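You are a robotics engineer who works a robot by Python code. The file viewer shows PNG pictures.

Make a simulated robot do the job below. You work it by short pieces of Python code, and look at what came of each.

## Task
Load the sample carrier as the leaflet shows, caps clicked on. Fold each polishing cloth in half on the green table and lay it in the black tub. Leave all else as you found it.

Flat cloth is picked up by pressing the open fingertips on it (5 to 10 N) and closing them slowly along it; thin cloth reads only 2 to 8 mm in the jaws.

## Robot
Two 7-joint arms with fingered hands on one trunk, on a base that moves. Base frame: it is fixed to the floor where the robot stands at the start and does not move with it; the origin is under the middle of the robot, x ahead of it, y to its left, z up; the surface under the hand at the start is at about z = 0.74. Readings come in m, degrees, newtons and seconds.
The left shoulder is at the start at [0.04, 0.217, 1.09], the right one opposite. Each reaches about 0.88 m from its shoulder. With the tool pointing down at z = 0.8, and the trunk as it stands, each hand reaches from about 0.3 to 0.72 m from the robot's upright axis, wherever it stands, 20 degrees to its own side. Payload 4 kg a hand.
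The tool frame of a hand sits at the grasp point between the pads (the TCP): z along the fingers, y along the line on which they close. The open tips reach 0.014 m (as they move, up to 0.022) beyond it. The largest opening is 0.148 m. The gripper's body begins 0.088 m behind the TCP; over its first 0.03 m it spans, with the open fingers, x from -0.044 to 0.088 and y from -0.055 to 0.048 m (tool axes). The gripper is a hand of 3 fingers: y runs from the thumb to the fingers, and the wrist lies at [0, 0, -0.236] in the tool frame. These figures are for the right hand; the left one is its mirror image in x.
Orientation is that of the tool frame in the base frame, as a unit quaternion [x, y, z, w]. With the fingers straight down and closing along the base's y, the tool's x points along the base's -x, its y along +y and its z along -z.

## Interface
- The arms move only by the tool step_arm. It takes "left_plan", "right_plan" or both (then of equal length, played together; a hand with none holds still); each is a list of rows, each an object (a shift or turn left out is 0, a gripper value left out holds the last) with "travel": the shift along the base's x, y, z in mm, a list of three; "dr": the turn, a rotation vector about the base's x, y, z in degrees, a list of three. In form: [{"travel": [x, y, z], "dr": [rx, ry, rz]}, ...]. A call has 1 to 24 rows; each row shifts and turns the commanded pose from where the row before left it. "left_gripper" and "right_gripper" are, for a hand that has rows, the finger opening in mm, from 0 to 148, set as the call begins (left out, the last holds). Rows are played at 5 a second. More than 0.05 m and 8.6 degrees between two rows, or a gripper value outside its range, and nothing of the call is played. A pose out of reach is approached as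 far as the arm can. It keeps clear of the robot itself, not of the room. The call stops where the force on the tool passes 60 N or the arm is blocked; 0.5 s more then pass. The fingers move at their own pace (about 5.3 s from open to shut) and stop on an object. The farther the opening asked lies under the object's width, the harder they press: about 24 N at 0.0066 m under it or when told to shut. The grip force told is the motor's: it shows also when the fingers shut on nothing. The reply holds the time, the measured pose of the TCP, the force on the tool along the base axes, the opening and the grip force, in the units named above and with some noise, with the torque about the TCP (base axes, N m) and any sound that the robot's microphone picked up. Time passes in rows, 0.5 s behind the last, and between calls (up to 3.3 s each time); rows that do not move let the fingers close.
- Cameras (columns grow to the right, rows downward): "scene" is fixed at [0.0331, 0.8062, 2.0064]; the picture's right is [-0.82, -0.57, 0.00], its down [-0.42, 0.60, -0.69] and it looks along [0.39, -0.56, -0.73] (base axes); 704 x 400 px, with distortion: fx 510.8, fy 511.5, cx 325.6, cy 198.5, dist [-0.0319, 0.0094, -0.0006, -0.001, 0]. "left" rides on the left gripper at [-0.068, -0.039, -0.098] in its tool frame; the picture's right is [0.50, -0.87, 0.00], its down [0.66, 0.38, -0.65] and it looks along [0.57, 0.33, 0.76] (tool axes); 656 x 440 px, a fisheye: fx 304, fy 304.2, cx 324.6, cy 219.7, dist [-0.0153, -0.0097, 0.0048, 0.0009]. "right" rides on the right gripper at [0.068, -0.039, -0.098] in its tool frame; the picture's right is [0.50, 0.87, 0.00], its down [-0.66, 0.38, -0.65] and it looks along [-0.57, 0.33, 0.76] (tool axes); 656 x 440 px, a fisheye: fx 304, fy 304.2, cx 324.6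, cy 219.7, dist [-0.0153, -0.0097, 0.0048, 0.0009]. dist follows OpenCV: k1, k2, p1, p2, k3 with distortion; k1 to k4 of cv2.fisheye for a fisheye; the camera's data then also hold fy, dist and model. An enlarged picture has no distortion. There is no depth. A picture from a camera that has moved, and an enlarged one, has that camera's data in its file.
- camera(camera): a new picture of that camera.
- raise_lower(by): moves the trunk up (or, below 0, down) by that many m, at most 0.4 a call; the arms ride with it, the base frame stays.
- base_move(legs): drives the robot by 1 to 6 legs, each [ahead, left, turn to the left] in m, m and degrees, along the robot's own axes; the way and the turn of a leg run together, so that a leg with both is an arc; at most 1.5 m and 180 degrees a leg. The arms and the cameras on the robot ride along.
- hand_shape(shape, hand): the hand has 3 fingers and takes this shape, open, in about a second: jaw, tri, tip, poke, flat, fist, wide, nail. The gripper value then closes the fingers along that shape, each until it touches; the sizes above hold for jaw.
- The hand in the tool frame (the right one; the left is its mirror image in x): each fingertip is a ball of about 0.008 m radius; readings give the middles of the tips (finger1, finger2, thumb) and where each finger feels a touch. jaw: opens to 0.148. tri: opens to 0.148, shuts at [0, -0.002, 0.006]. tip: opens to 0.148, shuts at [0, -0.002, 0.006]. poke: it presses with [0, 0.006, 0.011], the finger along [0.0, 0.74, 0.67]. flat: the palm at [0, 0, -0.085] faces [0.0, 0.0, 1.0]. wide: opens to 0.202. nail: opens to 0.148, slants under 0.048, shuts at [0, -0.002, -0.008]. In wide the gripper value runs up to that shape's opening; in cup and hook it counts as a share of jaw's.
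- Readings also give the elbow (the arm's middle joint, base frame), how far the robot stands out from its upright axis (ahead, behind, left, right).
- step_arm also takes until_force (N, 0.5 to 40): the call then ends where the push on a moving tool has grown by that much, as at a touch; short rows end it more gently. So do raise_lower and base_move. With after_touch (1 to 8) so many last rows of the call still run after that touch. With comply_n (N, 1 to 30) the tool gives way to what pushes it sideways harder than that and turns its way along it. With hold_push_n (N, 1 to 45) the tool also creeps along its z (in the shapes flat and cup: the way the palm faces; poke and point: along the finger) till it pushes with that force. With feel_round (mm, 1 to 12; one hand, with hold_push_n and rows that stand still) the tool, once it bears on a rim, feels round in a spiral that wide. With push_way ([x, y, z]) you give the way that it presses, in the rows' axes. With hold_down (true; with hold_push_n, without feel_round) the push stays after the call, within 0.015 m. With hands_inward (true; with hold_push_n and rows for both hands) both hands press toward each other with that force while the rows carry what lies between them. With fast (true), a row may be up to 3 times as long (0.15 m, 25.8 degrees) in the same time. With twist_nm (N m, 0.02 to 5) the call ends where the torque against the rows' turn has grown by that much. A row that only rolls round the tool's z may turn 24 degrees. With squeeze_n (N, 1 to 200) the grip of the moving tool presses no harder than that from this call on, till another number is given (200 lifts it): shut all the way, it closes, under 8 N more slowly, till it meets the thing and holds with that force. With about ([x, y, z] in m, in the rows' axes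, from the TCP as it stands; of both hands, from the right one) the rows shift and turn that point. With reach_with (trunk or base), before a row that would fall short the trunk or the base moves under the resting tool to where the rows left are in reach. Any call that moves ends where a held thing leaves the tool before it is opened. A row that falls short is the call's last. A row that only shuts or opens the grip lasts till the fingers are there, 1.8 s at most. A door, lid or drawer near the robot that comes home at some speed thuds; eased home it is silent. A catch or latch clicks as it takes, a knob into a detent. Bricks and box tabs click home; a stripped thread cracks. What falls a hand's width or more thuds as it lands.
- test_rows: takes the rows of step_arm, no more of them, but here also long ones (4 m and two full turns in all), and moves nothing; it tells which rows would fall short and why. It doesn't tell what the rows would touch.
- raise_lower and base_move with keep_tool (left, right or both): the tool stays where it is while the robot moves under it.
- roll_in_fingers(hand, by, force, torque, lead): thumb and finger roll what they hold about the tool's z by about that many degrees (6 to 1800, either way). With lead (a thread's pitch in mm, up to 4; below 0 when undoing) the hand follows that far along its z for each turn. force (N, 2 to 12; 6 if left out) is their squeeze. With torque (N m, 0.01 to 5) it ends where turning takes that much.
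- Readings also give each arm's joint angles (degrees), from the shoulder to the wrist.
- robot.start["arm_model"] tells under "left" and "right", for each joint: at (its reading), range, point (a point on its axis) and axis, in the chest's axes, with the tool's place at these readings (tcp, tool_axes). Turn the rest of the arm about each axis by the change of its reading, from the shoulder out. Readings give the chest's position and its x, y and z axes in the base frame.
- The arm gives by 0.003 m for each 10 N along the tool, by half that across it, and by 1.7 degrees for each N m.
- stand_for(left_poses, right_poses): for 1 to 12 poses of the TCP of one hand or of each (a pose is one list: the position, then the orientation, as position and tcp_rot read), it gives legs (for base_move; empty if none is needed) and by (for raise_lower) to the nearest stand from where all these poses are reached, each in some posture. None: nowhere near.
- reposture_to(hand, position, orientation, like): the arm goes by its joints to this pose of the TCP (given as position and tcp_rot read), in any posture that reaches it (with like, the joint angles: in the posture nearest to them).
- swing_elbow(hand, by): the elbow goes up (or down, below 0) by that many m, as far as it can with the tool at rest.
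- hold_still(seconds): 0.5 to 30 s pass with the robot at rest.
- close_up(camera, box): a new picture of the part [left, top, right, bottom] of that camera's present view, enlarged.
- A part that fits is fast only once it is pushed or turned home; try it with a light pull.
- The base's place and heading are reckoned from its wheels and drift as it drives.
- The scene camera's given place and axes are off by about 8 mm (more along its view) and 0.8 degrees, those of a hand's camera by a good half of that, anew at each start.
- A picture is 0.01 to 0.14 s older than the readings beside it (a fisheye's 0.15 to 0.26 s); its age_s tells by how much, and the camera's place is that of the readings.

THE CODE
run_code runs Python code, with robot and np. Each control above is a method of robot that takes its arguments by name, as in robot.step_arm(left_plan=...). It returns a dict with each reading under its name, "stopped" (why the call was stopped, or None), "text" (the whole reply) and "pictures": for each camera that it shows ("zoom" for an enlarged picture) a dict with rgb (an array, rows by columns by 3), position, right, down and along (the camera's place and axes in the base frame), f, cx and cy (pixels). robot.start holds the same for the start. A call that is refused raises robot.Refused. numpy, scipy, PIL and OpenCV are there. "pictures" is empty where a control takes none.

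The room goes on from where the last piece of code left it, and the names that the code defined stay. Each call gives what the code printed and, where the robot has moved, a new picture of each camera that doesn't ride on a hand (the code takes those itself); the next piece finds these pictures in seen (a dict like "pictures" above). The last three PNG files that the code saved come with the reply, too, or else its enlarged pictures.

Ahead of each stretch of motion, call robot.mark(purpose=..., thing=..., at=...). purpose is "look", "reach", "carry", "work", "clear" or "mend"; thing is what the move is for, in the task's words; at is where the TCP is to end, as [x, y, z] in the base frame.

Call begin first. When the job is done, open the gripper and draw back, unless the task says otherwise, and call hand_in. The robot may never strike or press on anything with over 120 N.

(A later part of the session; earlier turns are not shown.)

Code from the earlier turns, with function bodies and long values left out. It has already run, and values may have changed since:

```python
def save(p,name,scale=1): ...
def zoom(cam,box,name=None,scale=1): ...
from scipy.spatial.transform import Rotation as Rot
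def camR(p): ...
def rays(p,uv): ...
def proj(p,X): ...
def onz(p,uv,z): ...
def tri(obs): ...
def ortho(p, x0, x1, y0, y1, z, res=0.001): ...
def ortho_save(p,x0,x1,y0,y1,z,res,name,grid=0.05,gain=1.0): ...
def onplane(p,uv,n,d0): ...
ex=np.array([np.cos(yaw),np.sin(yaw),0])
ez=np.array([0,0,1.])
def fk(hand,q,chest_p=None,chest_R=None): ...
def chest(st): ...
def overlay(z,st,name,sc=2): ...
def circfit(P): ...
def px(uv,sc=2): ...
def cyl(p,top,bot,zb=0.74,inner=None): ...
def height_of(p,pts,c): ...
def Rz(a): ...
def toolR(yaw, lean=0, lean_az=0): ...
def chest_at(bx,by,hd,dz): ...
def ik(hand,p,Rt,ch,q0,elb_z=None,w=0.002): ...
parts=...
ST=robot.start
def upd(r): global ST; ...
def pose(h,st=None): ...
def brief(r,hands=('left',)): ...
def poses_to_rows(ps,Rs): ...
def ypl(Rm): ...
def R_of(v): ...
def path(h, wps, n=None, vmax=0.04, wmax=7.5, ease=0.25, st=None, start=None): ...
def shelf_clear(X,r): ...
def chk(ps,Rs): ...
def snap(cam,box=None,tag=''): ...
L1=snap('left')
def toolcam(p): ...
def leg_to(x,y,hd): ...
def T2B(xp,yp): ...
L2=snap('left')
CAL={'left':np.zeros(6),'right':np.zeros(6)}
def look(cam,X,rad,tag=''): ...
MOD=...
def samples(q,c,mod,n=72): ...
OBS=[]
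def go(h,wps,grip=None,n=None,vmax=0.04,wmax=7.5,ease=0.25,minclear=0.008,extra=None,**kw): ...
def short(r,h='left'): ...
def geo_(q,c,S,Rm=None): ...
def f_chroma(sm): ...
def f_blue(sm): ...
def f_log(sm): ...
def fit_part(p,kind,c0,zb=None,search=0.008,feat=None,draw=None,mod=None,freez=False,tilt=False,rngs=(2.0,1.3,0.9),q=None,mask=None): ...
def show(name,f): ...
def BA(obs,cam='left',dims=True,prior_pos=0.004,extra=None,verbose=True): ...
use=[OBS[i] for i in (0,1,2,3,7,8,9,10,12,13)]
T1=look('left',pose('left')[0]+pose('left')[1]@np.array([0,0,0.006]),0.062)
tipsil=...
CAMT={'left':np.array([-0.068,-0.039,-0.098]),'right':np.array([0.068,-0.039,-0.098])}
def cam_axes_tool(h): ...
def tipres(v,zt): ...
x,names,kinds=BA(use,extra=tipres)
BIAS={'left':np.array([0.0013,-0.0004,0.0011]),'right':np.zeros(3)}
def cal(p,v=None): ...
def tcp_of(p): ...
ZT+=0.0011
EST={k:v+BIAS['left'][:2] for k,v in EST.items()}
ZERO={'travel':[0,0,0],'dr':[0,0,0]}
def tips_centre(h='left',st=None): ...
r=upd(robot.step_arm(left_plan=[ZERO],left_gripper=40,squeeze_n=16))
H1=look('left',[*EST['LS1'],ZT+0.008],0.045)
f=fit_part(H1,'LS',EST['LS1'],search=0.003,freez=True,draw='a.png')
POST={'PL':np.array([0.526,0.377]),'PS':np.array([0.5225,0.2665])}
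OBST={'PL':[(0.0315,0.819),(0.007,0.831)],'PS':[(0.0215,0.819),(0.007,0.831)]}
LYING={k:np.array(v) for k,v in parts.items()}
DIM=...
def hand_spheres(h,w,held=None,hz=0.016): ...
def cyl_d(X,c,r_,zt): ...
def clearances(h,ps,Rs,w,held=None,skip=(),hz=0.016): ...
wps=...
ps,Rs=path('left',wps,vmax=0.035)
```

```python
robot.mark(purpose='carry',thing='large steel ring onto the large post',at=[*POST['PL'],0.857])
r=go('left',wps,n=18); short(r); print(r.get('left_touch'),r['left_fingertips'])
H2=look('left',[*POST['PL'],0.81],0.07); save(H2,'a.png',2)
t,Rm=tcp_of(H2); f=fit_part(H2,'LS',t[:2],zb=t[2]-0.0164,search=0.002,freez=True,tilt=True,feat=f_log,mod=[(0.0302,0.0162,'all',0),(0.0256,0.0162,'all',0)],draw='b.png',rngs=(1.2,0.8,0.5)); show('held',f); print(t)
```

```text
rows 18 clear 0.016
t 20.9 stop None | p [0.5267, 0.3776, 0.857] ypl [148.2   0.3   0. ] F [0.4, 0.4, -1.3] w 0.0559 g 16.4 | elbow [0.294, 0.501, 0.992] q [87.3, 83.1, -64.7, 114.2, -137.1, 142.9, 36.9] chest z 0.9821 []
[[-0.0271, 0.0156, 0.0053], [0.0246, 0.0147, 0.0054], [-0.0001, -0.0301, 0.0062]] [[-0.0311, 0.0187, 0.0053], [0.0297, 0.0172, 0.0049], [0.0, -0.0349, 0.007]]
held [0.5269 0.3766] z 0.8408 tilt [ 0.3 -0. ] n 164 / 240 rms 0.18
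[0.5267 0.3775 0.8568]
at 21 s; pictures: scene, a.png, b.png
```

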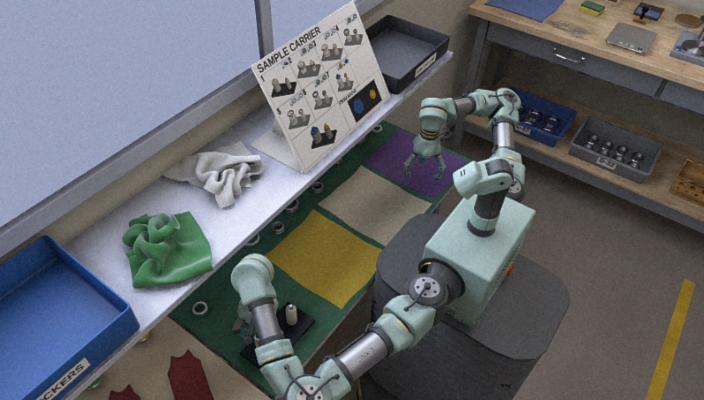

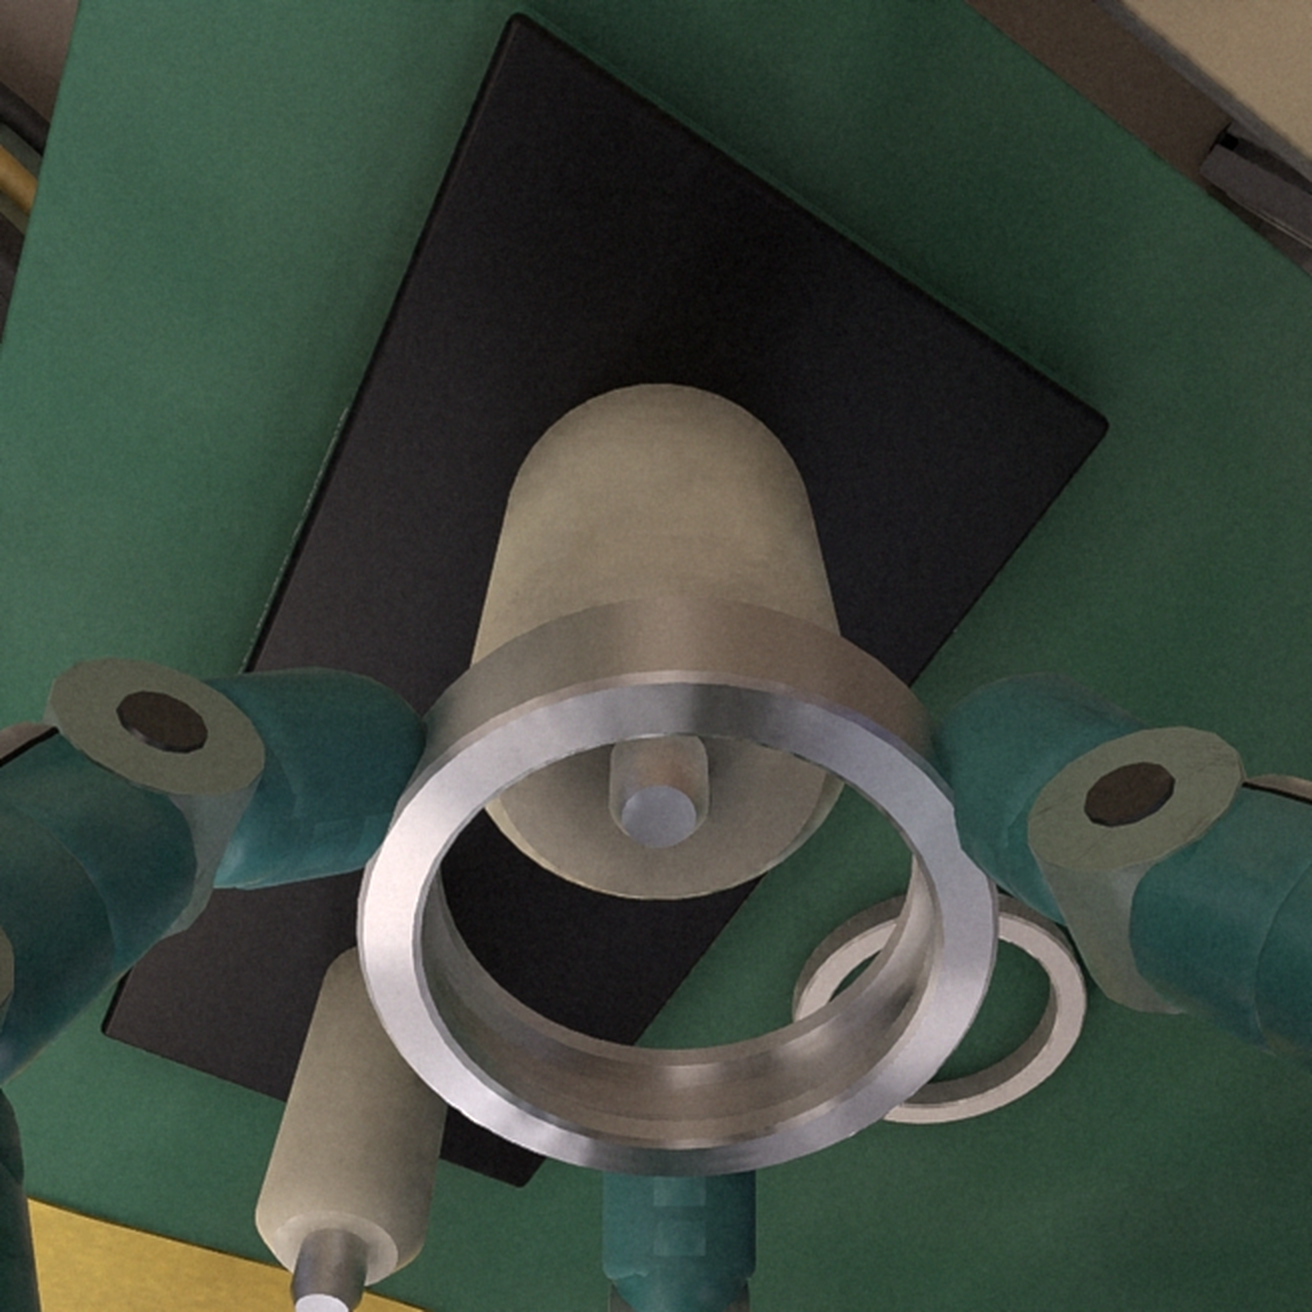

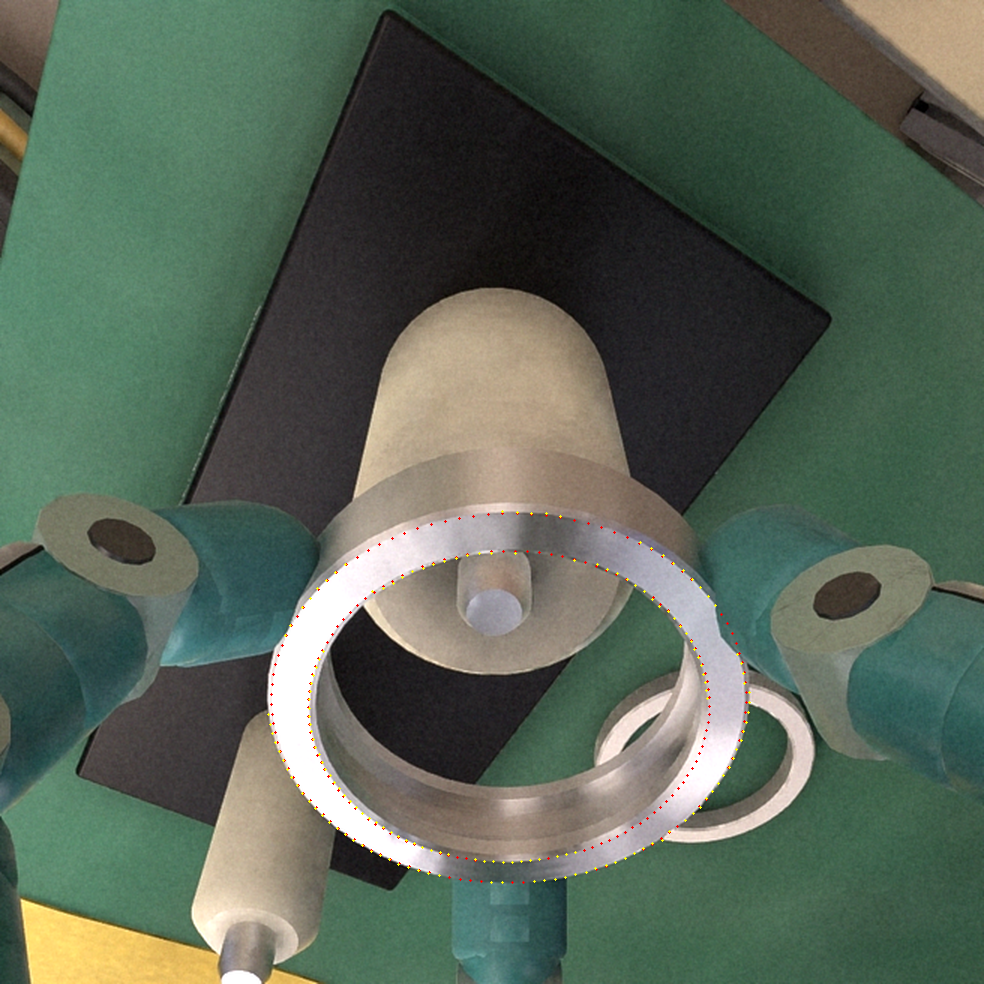

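```python
Pa=look('left',[*POST['PS'],0.825],0.025); Pb=look('left',[*POST['PL'],0.825],0.025)
PIN=[(0.00445,0.0,'all',0)]
def f_pin(sm): return np.log(sm[...,2]+8)
def pin_ray(p,c,z,draw=None,search=0.004):
    f=fit_part(p,'pin',c,zb=z,mod=PIN,feat=f_pin,search=search,freez=True,rngs=(1.0,0.7,0.5),draw=draw); return f
fa=pin_ray(Pa,POST['PS'],0.829,'a.png'); fb=pin_ray(OBS[0]['p'],POST['PS'],0.829,'b.png'); fc=pin_ray(Pb,POST['PL'],0.829,'c.png')
for f in (fa,fb,fc): show('pin',f)
obs=[(cal(f['p']),proj(cal(f['p']),[*f['c'],f['z']])[0]) for f in (fa,fb)]; X,e=tri(obs); print('small pin',X,e)
ZPIN=X[2]; print('large pin',onz(cal(Pb),proj(cal(Pb),[*fc['c'],fc['z']]),ZPIN))
for zp in (0.7485,0.7495,0.7505):
    f=fit_part(H2,'post',POST['PL'],zb=zp,mod=[(0.0243,0,'near',1)],feat=f_log,search=0.004); show('base',f); print(2*circfit(onz(cal(H2),f['E'],zp))[1])
```

```text
pin [0.5243 0.2576] z 0.8217 tilt [0. 0.] n 120 / 120 rms 0.02
pin [0.5258 0.2679] z 0.8243 tilt [0. 0.] n 91 / 120 rms 0.07
pin [0.5281 0.3706] z 0.8214 tilt [0. 0.] n 108 / 120 rms 0.10
small pin [0.5231 0.2663 0.8281] [np.float64(0.0006034010285298468), np.float64(0.0006034010285297842)]
large pin [[0.526  0.3745 0.8281]]
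base [0.5263 0.3742] z 0.7485 tilt [0. 0.] n 56 / 56 rms 0.20
0.049587799380834484
base [0.5262 0.3745] z 0.7495 tilt [0. 0.] n 56 / 56 rms 0.17
0.04938547814893876
base [0.5261 0.3747] z 0.7505 tilt [0. 0.] n 56 / 56 rms 0.13
0.04911952066723529
at 21 s; pictures: a.png, b.png, c.png
```

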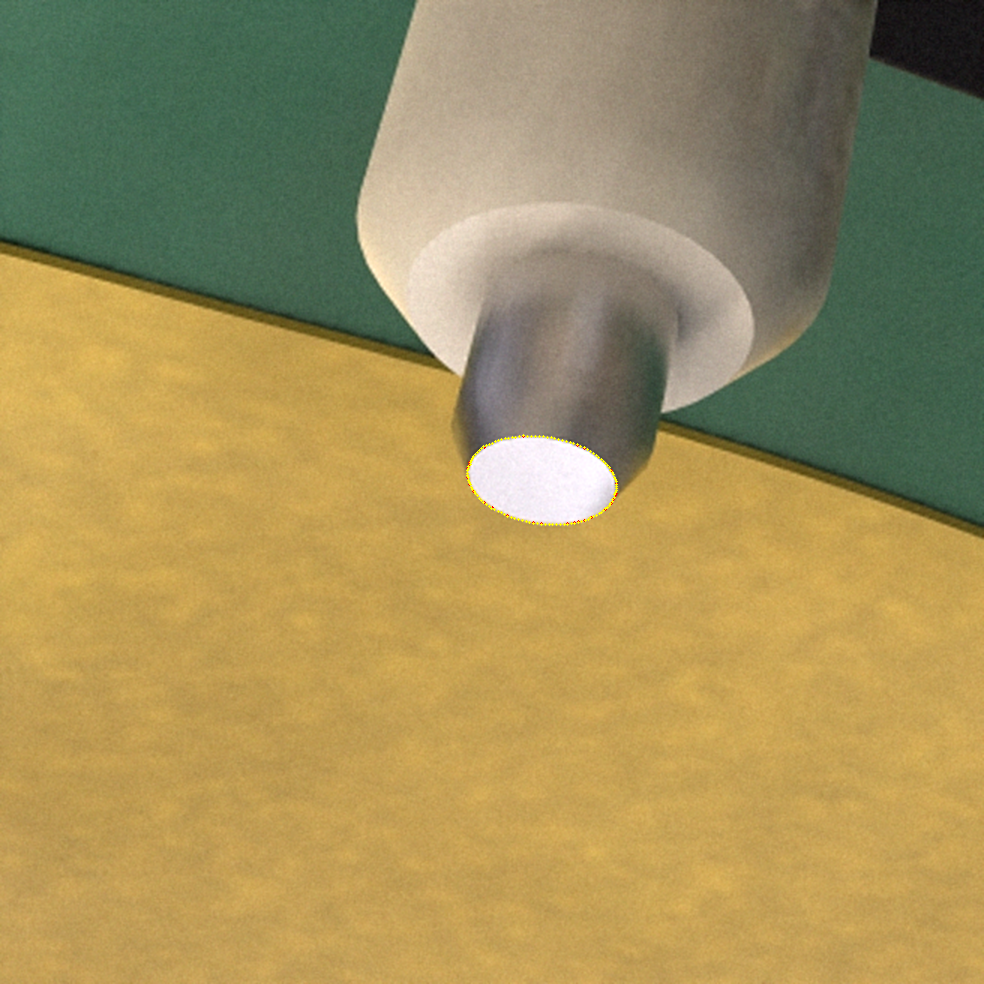

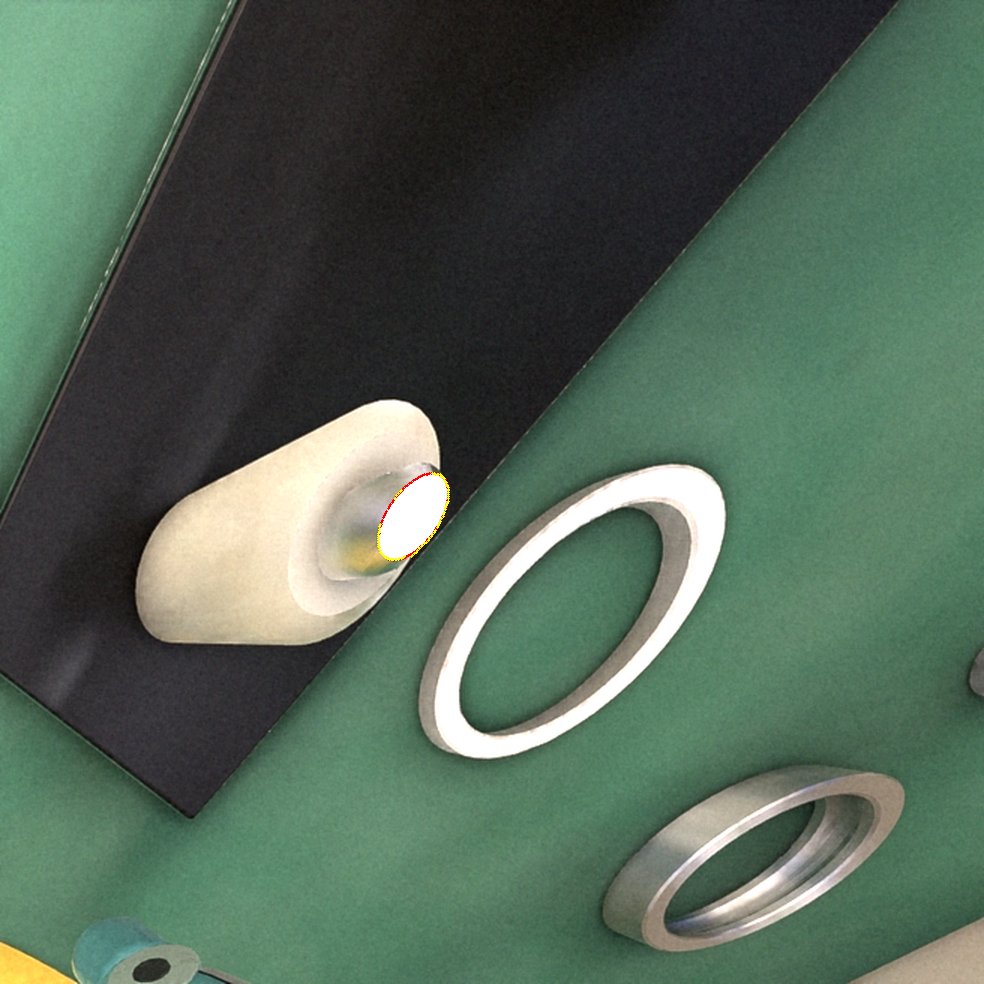

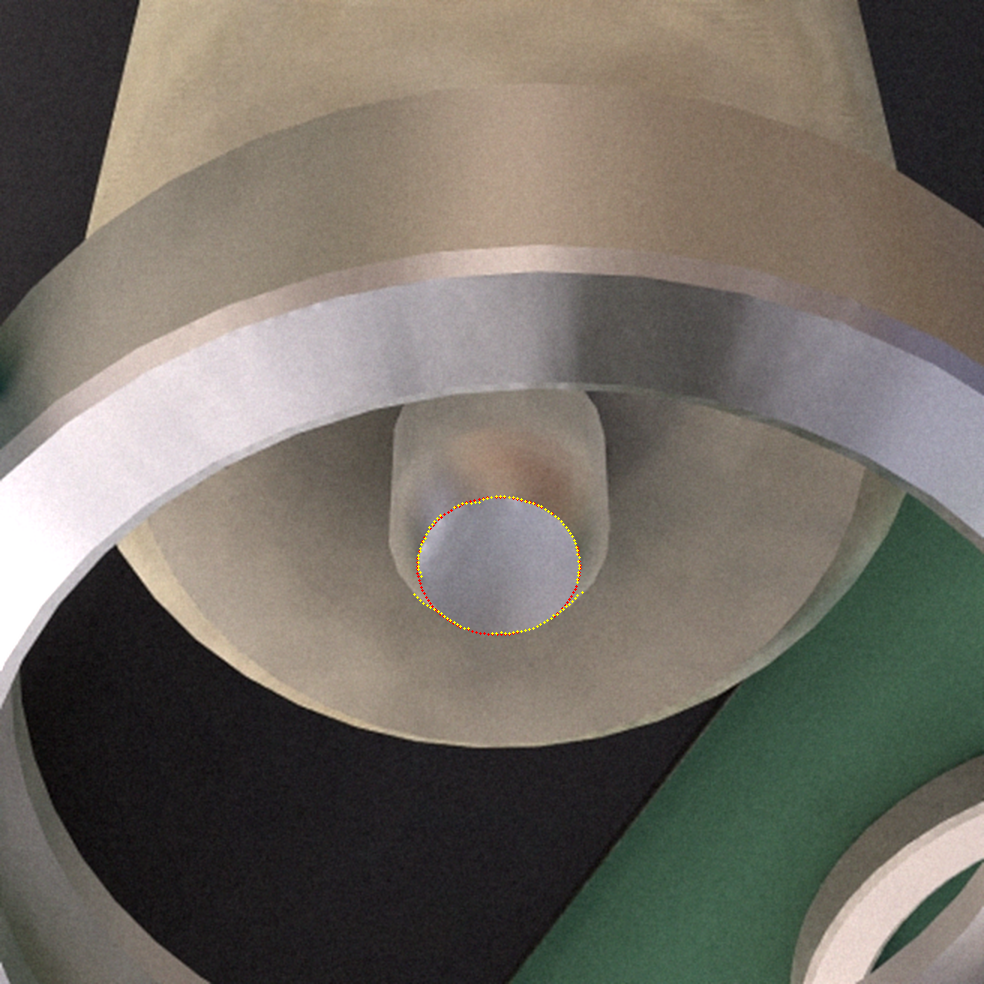

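```python
POST['PL']=np.array([0.5261,0.3745]); POST['PS']=np.array([0.5231,0.2663]); PIN=[(0.0042,0.0,'all',0)]
def row(dx=0,dy=0,dz=0,dr=(0,0,0)): return {'travel':[round(float(dx)*1e3,2),round(float(dy)*1e3,2),round(float(dz)*1e3,2)],'dr':[round(float(a),3) for a in dr]}
def level_dr(h='left'):
    z=pose(h)[1][:,2]; return np.degrees(np.cross(z,-ez))
def descend(d_xy,z_end,force=5,h='left',first=0.012,step=0.012,dr=None):
    z0=pose(h)[0][2]; rem=z0-first-z_end; n=int(np.ceil(rem/step))
    rows=[row(d_xy[0],d_xy[1],-first,level_dr(h) if dr is None else dr)]+[row(0,0,-rem/n)]*n
    return upd(robot.step_arm(**{h+'_plan':rows},until_force=force))
robot.mark(purpose='carry',thing='large steel ring onto the large post',at=[*POST['PL'],0.766])
r=descend(POST['PL']-np.array([0.5269,0.3766]),0.763); short(r); print(r['left_torque'],r.get('left_touch'))
H3=look('left',[*POST['PL'],0.78],0.07); save(H3,'a.png',1.5)
```

```text
t 25.4 stop stopped in row 8 (left hand): the force on the tool changed by as much as was asked; the commanded pose now lies on the row's line, as far along as the tool got | p [0.5255, 0.3756, 0.7687] ypl [148.2   0.3   0. ] F [0.7, -0.5, -1.2] w 0.0562 g 16.0 | elbow [0.276, 0.504, 0.979] q [72.4, 86.2, -66.7, 118.1, -128.0, 117.2, 52.9] chest z 0.9821 ["stopped in row 8 (left hand): the force on the tool changed by as much as was asked; the commanded pose now lies on the row's line, as far along as the tool got"]
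[0.08, 0.12, 0.02] [[-0.0263, 0.0142, 0.0044], [0.0264, 0.0142, 0.0053], [-0.0003, -0.0299, 0.0051]]
at 25 s; pictures: scene, a.png
```

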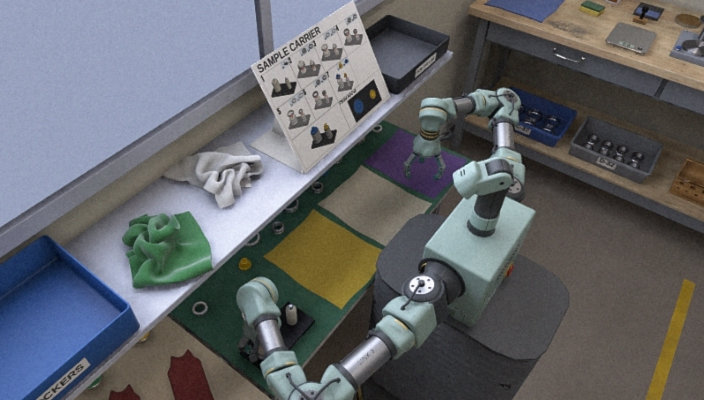

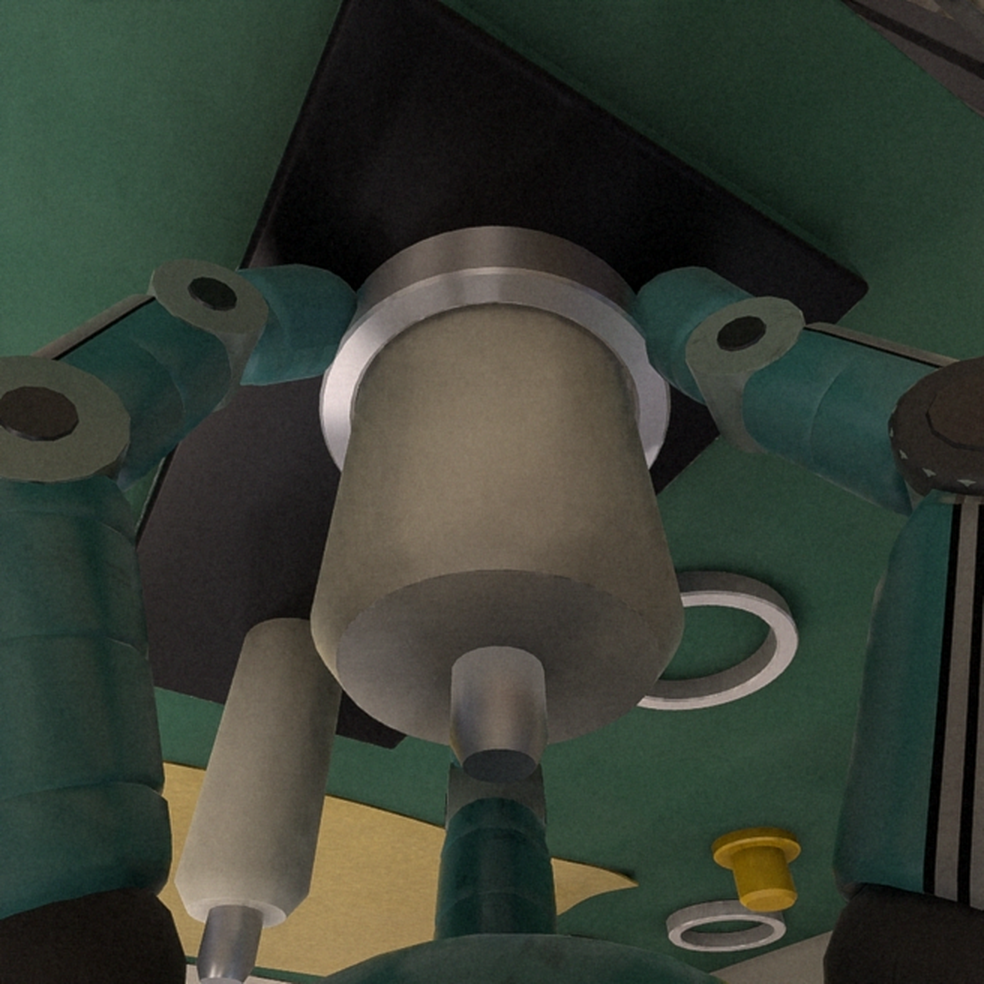

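```python
def release_up(opening,z_top=0.852,h='left',thing=''):
    p=pose(h)[0]; robot.mark(purpose='clear',thing=thing,at=[p[0],p[1],z_top])
    d=z_top-p[2]; w={1:[1.],2:[.45,.55],3:[.25,.42,.33],4:[.15,.3,.33,.22]}[int(min(4,max(2,np.ceil(d/0.022))))]
    return upd(robot.step_arm(**{h+'_plan':[ZERO]+[row(0,0,d*k) for k in w],h+'_gripper':opening}))
def plan(wps,w,held=None,skip=(),hz=0.016,**kw):
    ps,Rs=path('left',wps,**kw); c=clearances('left',ps,Rs,w,held,skip,hz); print(len(ps)-1,'rows',c); return c
r=release_up(72,thing='large steel ring'); short(r)
Q=look('left',[*POST['PL'],0.78],0.06); save(Q,'a.png',1.5)
for zp in (0.7497,0.7507,0.7517):
    f=fit_part(Q,'LS',POST['PL'],zb=zp,mod=[(0.0309,0.001,'near',1)],feat=f_log,search=0.002); show('ring',f)
Pb=look('left',[*POST['PL'],0.825],0.02); fc=pin_ray(Pb,POST['PL'],ZPIN); print(onz(cal(Pb),proj(cal(Pb),[*fc['c'],fc['z']]),ZPIN))
c=EST['SS1']
wps=[[0.575,0.34,0.862,148,13,0],[0.635,0.25,0.825,148,25,0],[0.70,0.10,0.786,148,13,0],[c[0]-0.012,c[1]+0.008,0.776,148,0,0],[*c,ZT+0.0162,148,0,0]]
plan(wps,0.066)
```

```text
t 27.7 stop None | p [0.5259, 0.3753, 0.8522] ypl [148.1   0.3   0. ] F [0.3, 0.2, 0.3] w 0.0725 g 0.0 | elbow [0.293, 0.501, 0.99] q [84.3, 83.2, -62.4, 114.8, -136.7, 141.9, 38.1] chest z 0.9821 []
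ring [0.5271 0.374 ] z 0.7497 tilt [0. 0.] n 48 / 57 rms 0.20
ring [0.527  0.3742] z 0.7507 tilt [0. 0.] n 49 / 57 rms 0.19
ring [0.5269 0.3744] z 0.7517 tilt [0. 0.] n 50 / 57 rms 0.18
[[0.5273 0.3733 0.8281]]
16 rows {'shelf': (0.0124, 8.8), 'table': (0.0012, 16.0), 'PL': (0.0126, 2.5), 'PS': (0.0132, 6.0), 'SS1': (0.0053, 14.5), 'LS2': (0.0207, 16.0), 'LW2': (0.0114, 16.0)}
at 28 s; pictures: scene, a.png
```

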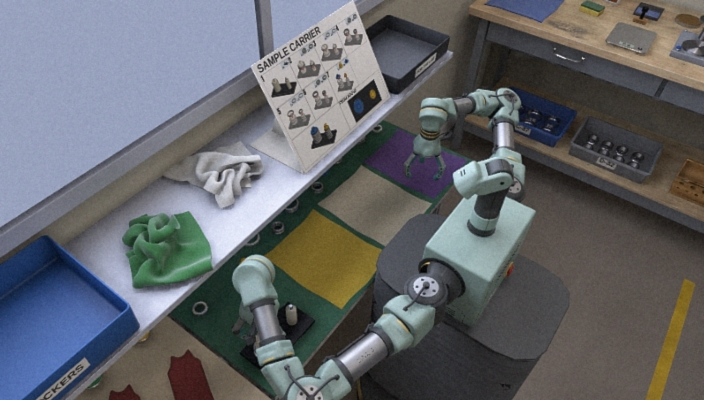

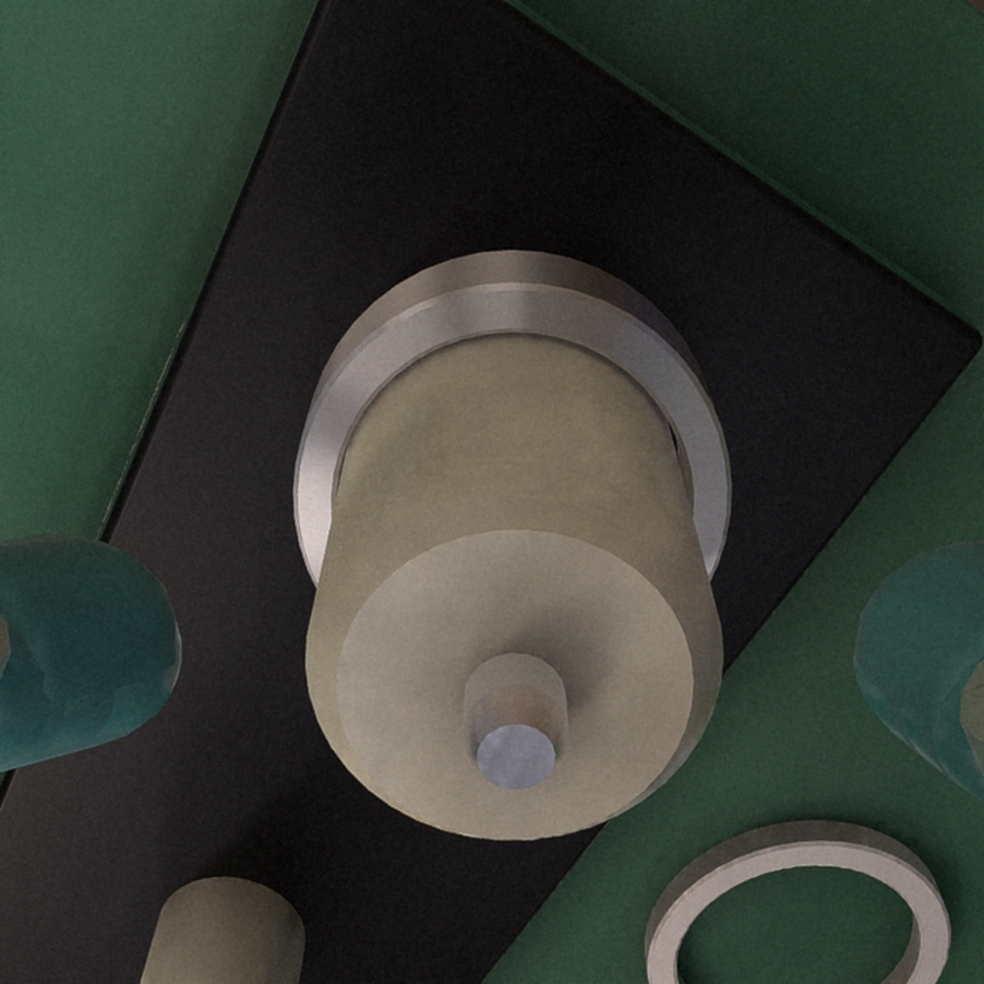

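```python
def pin_xy(name,draw=None,search=0.003):
    p=look('left',[*POST[name],0.825],0.02); f=fit_part(p,'pin',POST[name],zb=ZPIN,mod=PIN,feat=f_pin,search=search,rngs=(0.8,0.5,0.4),draw=draw); return f
for k in range(2):
    f=pin_xy('PL','a.png'); show('PL',f); print(f['p']['position'],f['p']['along'],f['p']['age_s'])
f=pin_xy('PS','b.png'); show('PS',f)
```

```text
PL [0.5273 0.3734] z 0.8281 tilt [0. 0.] n 85 / 120 rms 0.07
[0.4871 0.4445 0.949 ] [ 0.3112 -0.5757 -0.7562] 0.208
PL [0.5273 0.3734] z 0.8281 tilt [0. 0.] n 85 / 120 rms 0.08
[0.4871 0.4445 0.949 ] [ 0.3112 -0.5757 -0.7562] 0.208
PS [0.5238 0.2633] z 0.8281 tilt [0. 0.] n 120 / 120 rms 0.10
at 28 s; pictures: a.png, b.png
```

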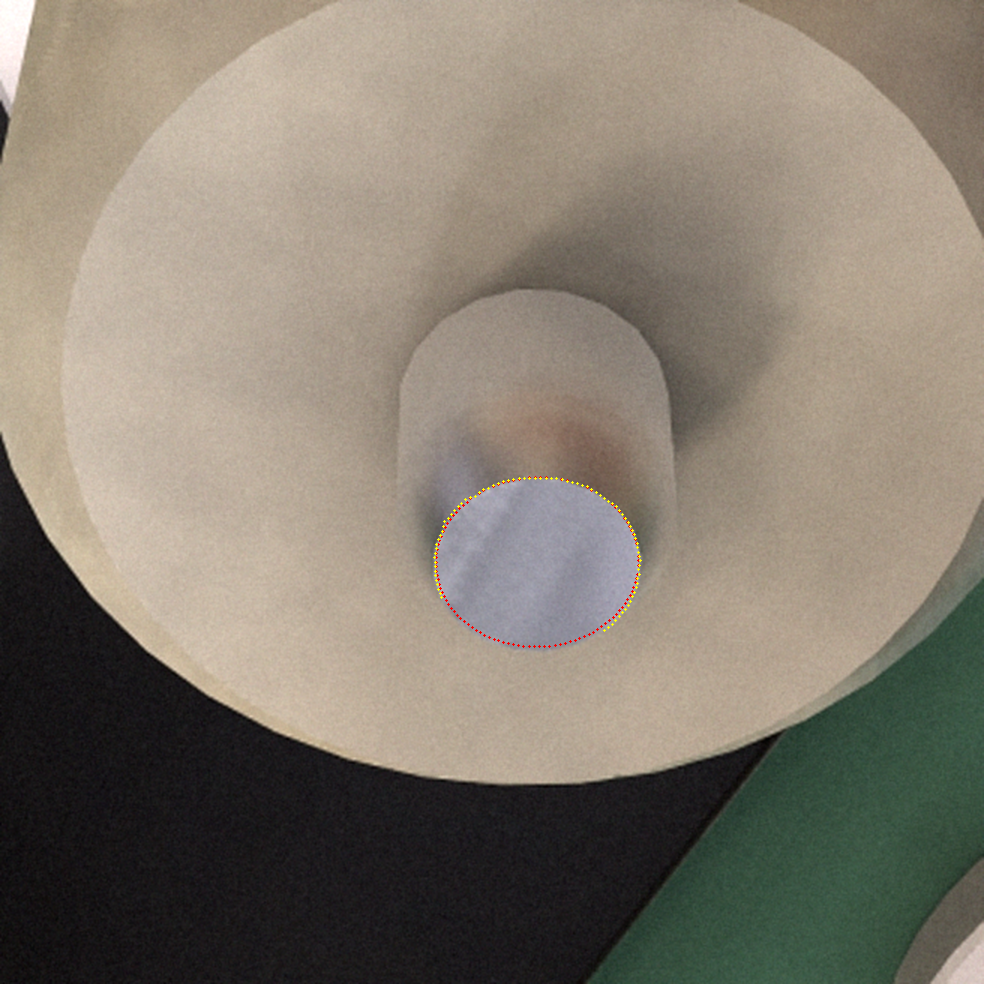

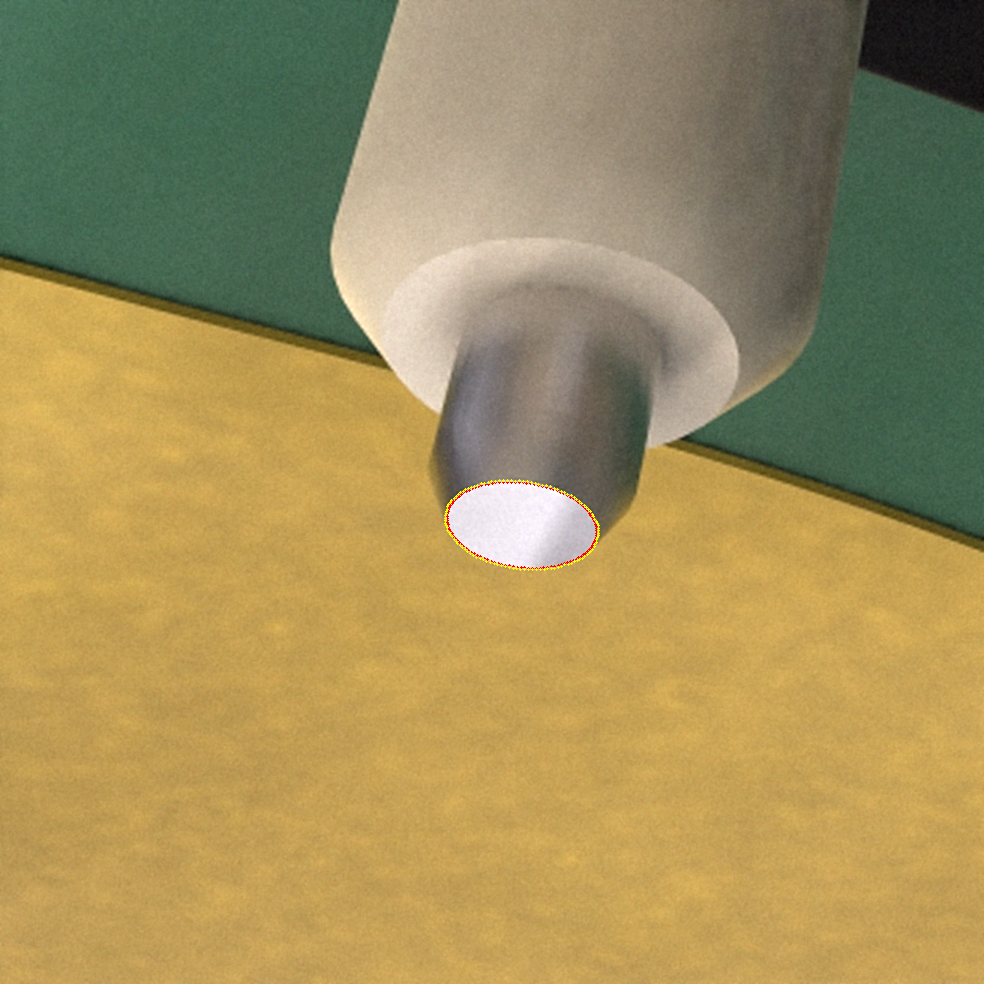

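```python
def grip(opening_cmd,sq=16,h='left',**kw):
    return upd(robot.step_arm(**{h+'_plan':[ZERO],h+'_gripper':opening_cmd},squeeze_n=sq,**kw))
HELD={}
def held_on_table(name,draw='a.png'):
    k=name[:2]; t=pose('left')[0]; p=look('left',[t[0],t[1],ZT+0.008],DIM[k][0]+0.016,name)
    f=fit_part(p,k,t[:2],search=0.003,freez=True,draw=draw); show(name,f); t,Rm=tcp_of(p)
    HELD['off']=(np.r_[f['c'],f['z']]-t)@Rm; HELD['kind']=k; print('in the tool frame',HELD['off'],'tips',tips_centre(),'touch',ST.get('left_touch')); return f
c=EST['SS1']
wps=[[0.572,0.34,0.864,148,13,0],[0.632,0.25,0.825,148,26,0],[0.70,0.10,0.785,148,14,0],[c[0]-0.010,c[1]+0.005,0.778,148,0,0],[*c,ZT+0.0162,148,0,0]]
plan(wps,0.066,n=20)
robot.mark(purpose='reach',thing='small steel ring',at=[*c,ZT+0.0162])
r=go('left',wps,grip=64,n=20); short(r)
r=grip(20); short(r); held_on_table('SS1'); LYING.pop('SS1')
for nm in ['LS2','SS2']:
    p=look('left',[*LYING[nm],0.747],0.04,nm); f=fit_part(p,nm[:2],LYING[nm],search=0.008,freez=False,draw='b.png' if nm=='LS2' else 'c.png'); f['name']=nm; f['stand']=1; OBS.append(f); show(nm,f)
```

```text
20 rows {'shelf': (0.0164, 11.2), 'table': (0.0012, 20.0), 'PL': (0.0145, 3.0), 'PS': (0.0107, 7.5), 'SS1': (0.0084, 18.8), 'LS2': (0.0207, 20.0), 'LW2': (0.0114, 20.0)}
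rows 20 clear 0.017
t 32.6 stop None | p [0.769, 0.0254, 0.7552] ypl [148.   -0.1   0. ] F [0.1, -0.7, 1.5] w 0.0629 g 0.0 | elbow [0.566, 0.219, 0.959] q [85.7, 18.7, -78.1, 67.7, -139.6, 121.3, 66.5] chest z 0.9781 []
t 33.9 stop None | p [0.7691, 0.0268, 0.7544] ypl [148.   -0.2   0.1] F [-0.6, 0.4, 0.5] w 0.0359 g 15.8 | elbow [0.566, 0.22, 0.958] q [85.7, 18.9, -78.1, 67.7, -139.6, 121.3, 66.4] chest z 0.9781 []
SS1 [0.7696 0.0239] z 0.7378 tilt [0. 0.] n 163 / 196 rms 0.16
in the tool frame [0.0019 0.0022 0.0165] tips (array([0.0012, 0.0008]), np.float64(0.024936207432656513), array([0.0053, 0.0048, 0.006 ])) touch [[-0.0182, 0.0114, 0.0061], [0.0182, 0.0112, 0.0049], [-0.0003, -0.0193, 0.0066]]
LS2 [ 0.8019 -0.0764] z 0.7387 tilt [0. 0.] n 114 / 184 rms 0.25
SS2 [ 0.7728 -0.1934] z 0.7387 tilt [0. 0.] n 75 / 112 rms 0.25
at 34 s; pictures: scene, a.png, b.png, c.png
```

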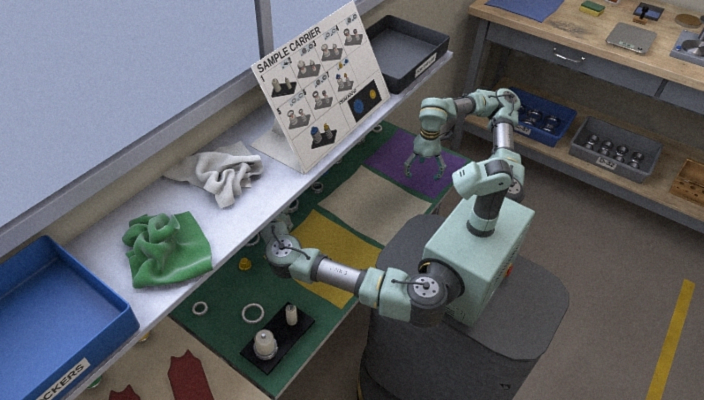

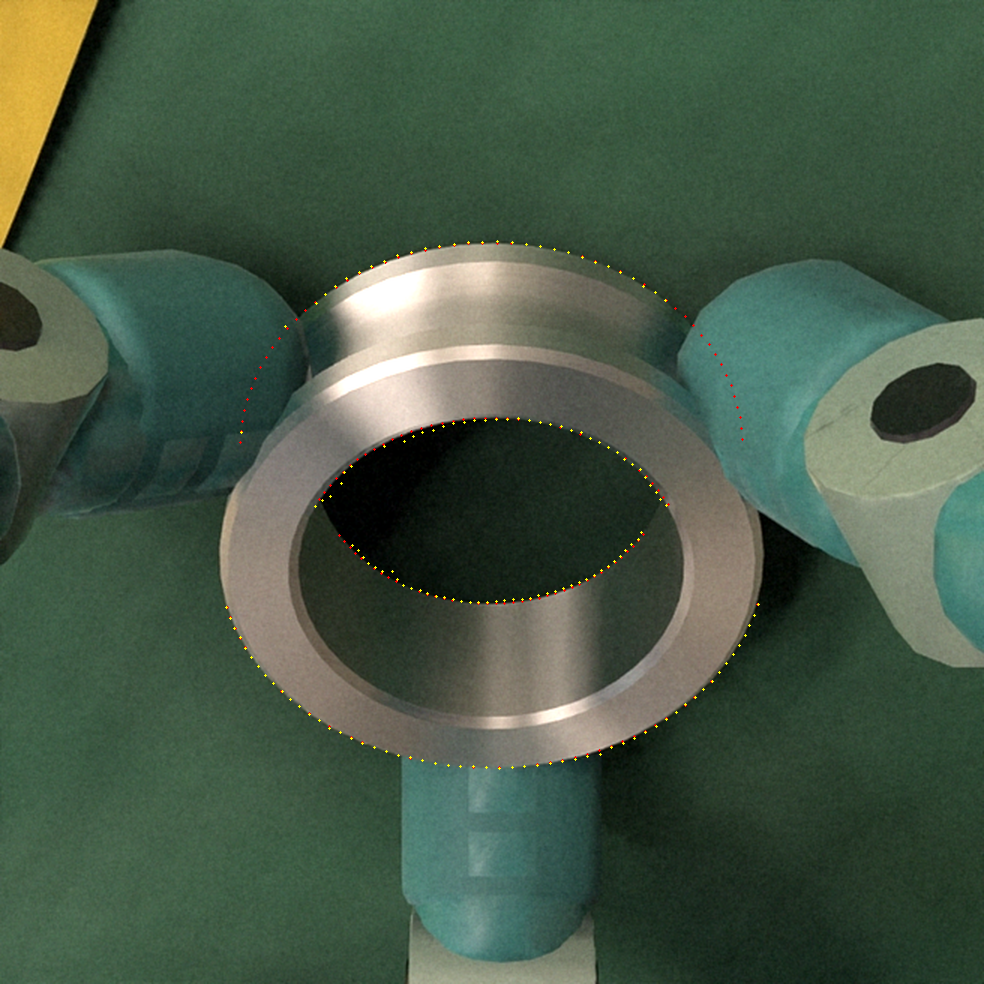

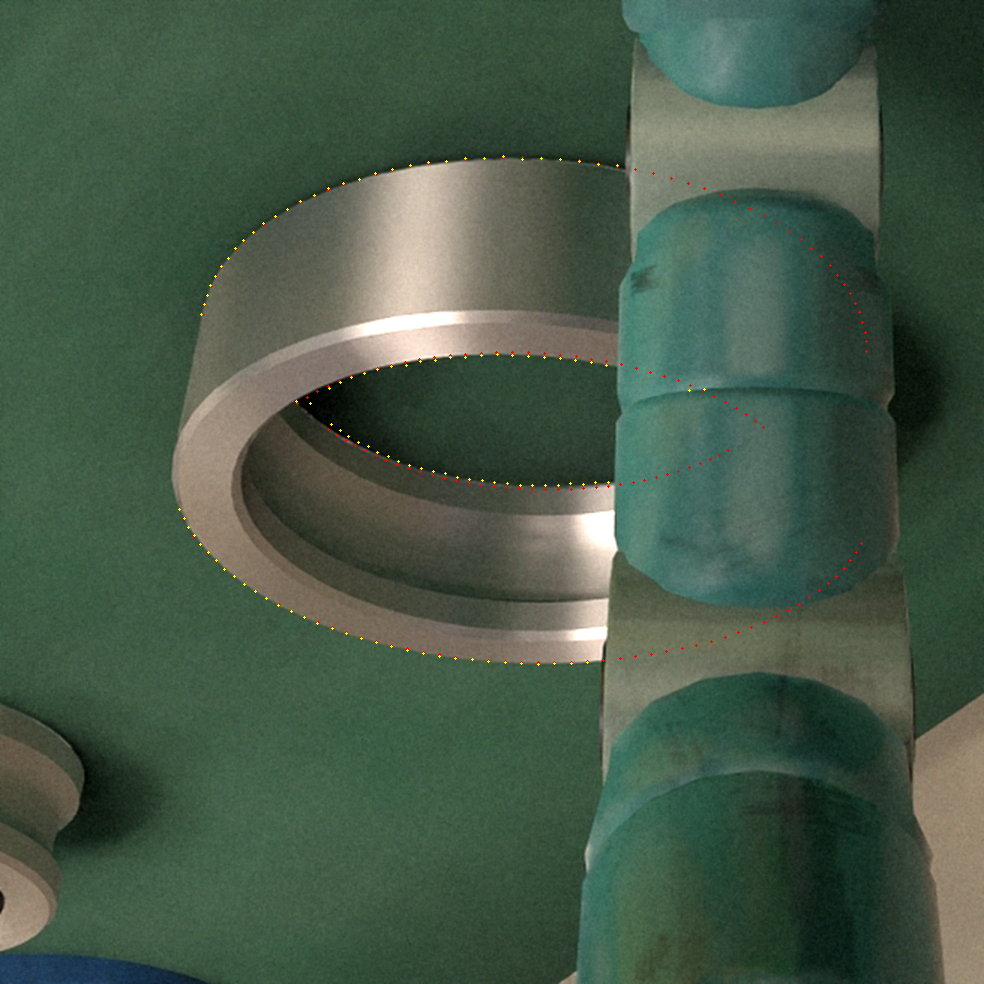

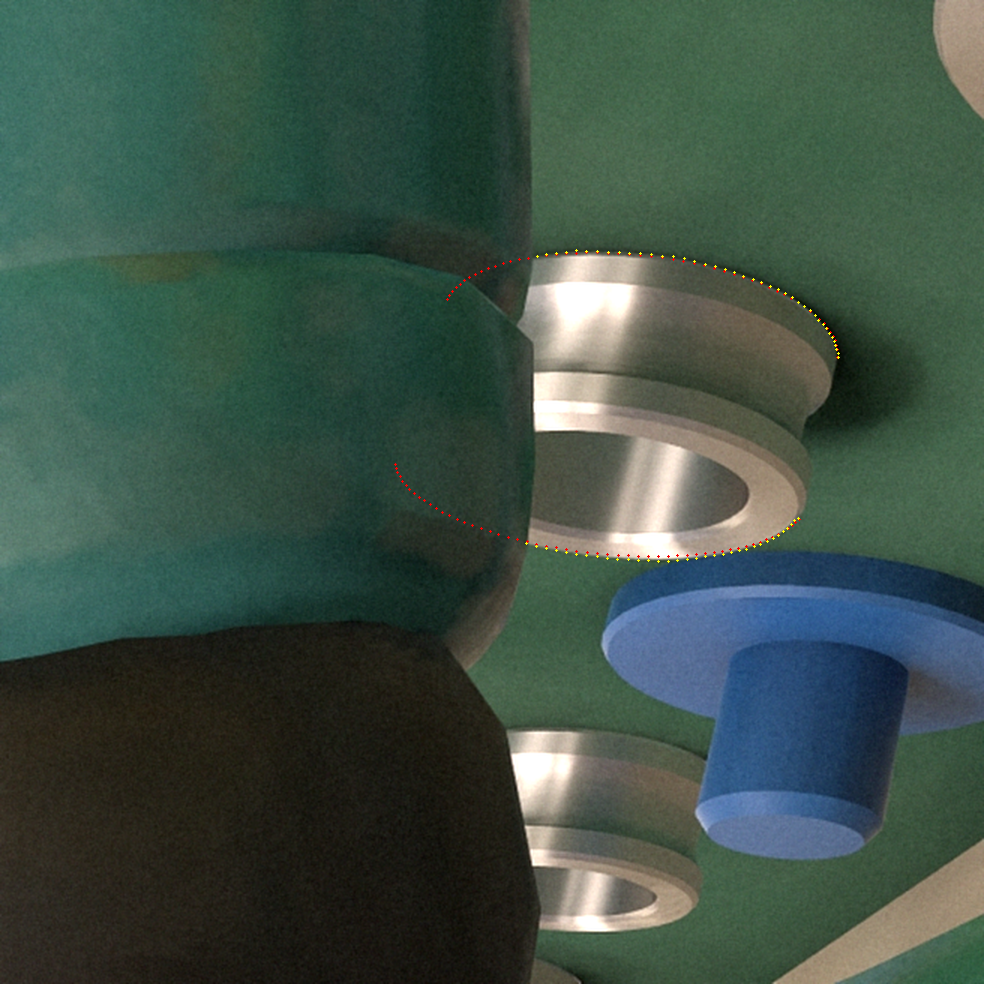

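```python
TOPF={'LS':[(0.0302,0.0162,'all',0),(0.0256,0.0162,'all',0)],'SS':[(0.0203,0.0162,'all',0),(0.0157,0.0162,'all',0)],
      'LW':[(0.0305,0.0075,'all',0),(0.0254,0.0075,'all',0)],'SW':[(0.0205,0.0075,'all',0),(0.0155,0.0075,'all',0)]}
def measure_hover(post,d1='a.png',d2='b.png'):
    k=HELD['kind']; t,Rm=pose('left'); X=t+Rm@HELD['off']
    p=look('left',X+[0,0,0.008],DIM[k][0]+0.016); t,Rm=tcp_of(p); X=t+Rm@HELD['off']
    f=fit_part(p,k,X[:2],zb=X[2],search=0.0,freez=True,tilt=True,feat=f_log,mod=TOPF[k],draw=d1,rngs=(1.2,0.7,0.45)); show('held',f); print('expected',X)
    g=pin_xy(post,d2,search=0.004); show(post,g); d=g['c']-f['c']; print('correction mm',d*1e3)
    return f,g,d
def hover_xy(post): return POST[post]-(toolR(148)@HELD['off'])[:2]
c=hover_xy('PS')
wps=[[0.755,0.035,0.779,148,2,0],[0.65,0.115,0.79,148,19,0],[0.575,0.195,0.845,148,13,0],[*c,0.856,148,0,0]]
plan(wps,0.042,'SS',n=16)
robot.mark(purpose='carry',thing='small steel ring onto the small post',at=[*c,0.856])
r=go('left',wps,n=16,extra=[ZERO]); short(r)
f,g,d=measure_hover('PS')
```

```text
16 rows {'shelf': (0.0124, 9.8), 'table': (-0.0009, 0.0), 'PS': (0.0064, 14.0), 'LS2': (0.0285, 0.0), 'LW2': (0.0218, 0.0)}
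rows 17 clear 0.012
t 38.2 stop None | p [0.5222, 0.2698, 0.8565] ypl [147.8  -0.2  -0.2] F [0.9, -0.3, -0.5] w 0.0359 g 16.1 | elbow [0.357, 0.479, 1.003] q [94.5, 72.6, -71.4, 126.2, -126.6, 136.9, 64.5] chest z 0.9825 []
held [0.5227 0.2668] z 0.8403 tilt [-0.1 -0. ] n 174 / 240 rms 0.14
expected [0.5227 0.2667 0.8401]
PS [0.5185 0.2641] z 0.8281 tilt [0. 0.] n 66 / 120 rms 0.17
correction mm [-4.159  -2.7634]
at 38 s; pictures: scene, a.png, b.png
```

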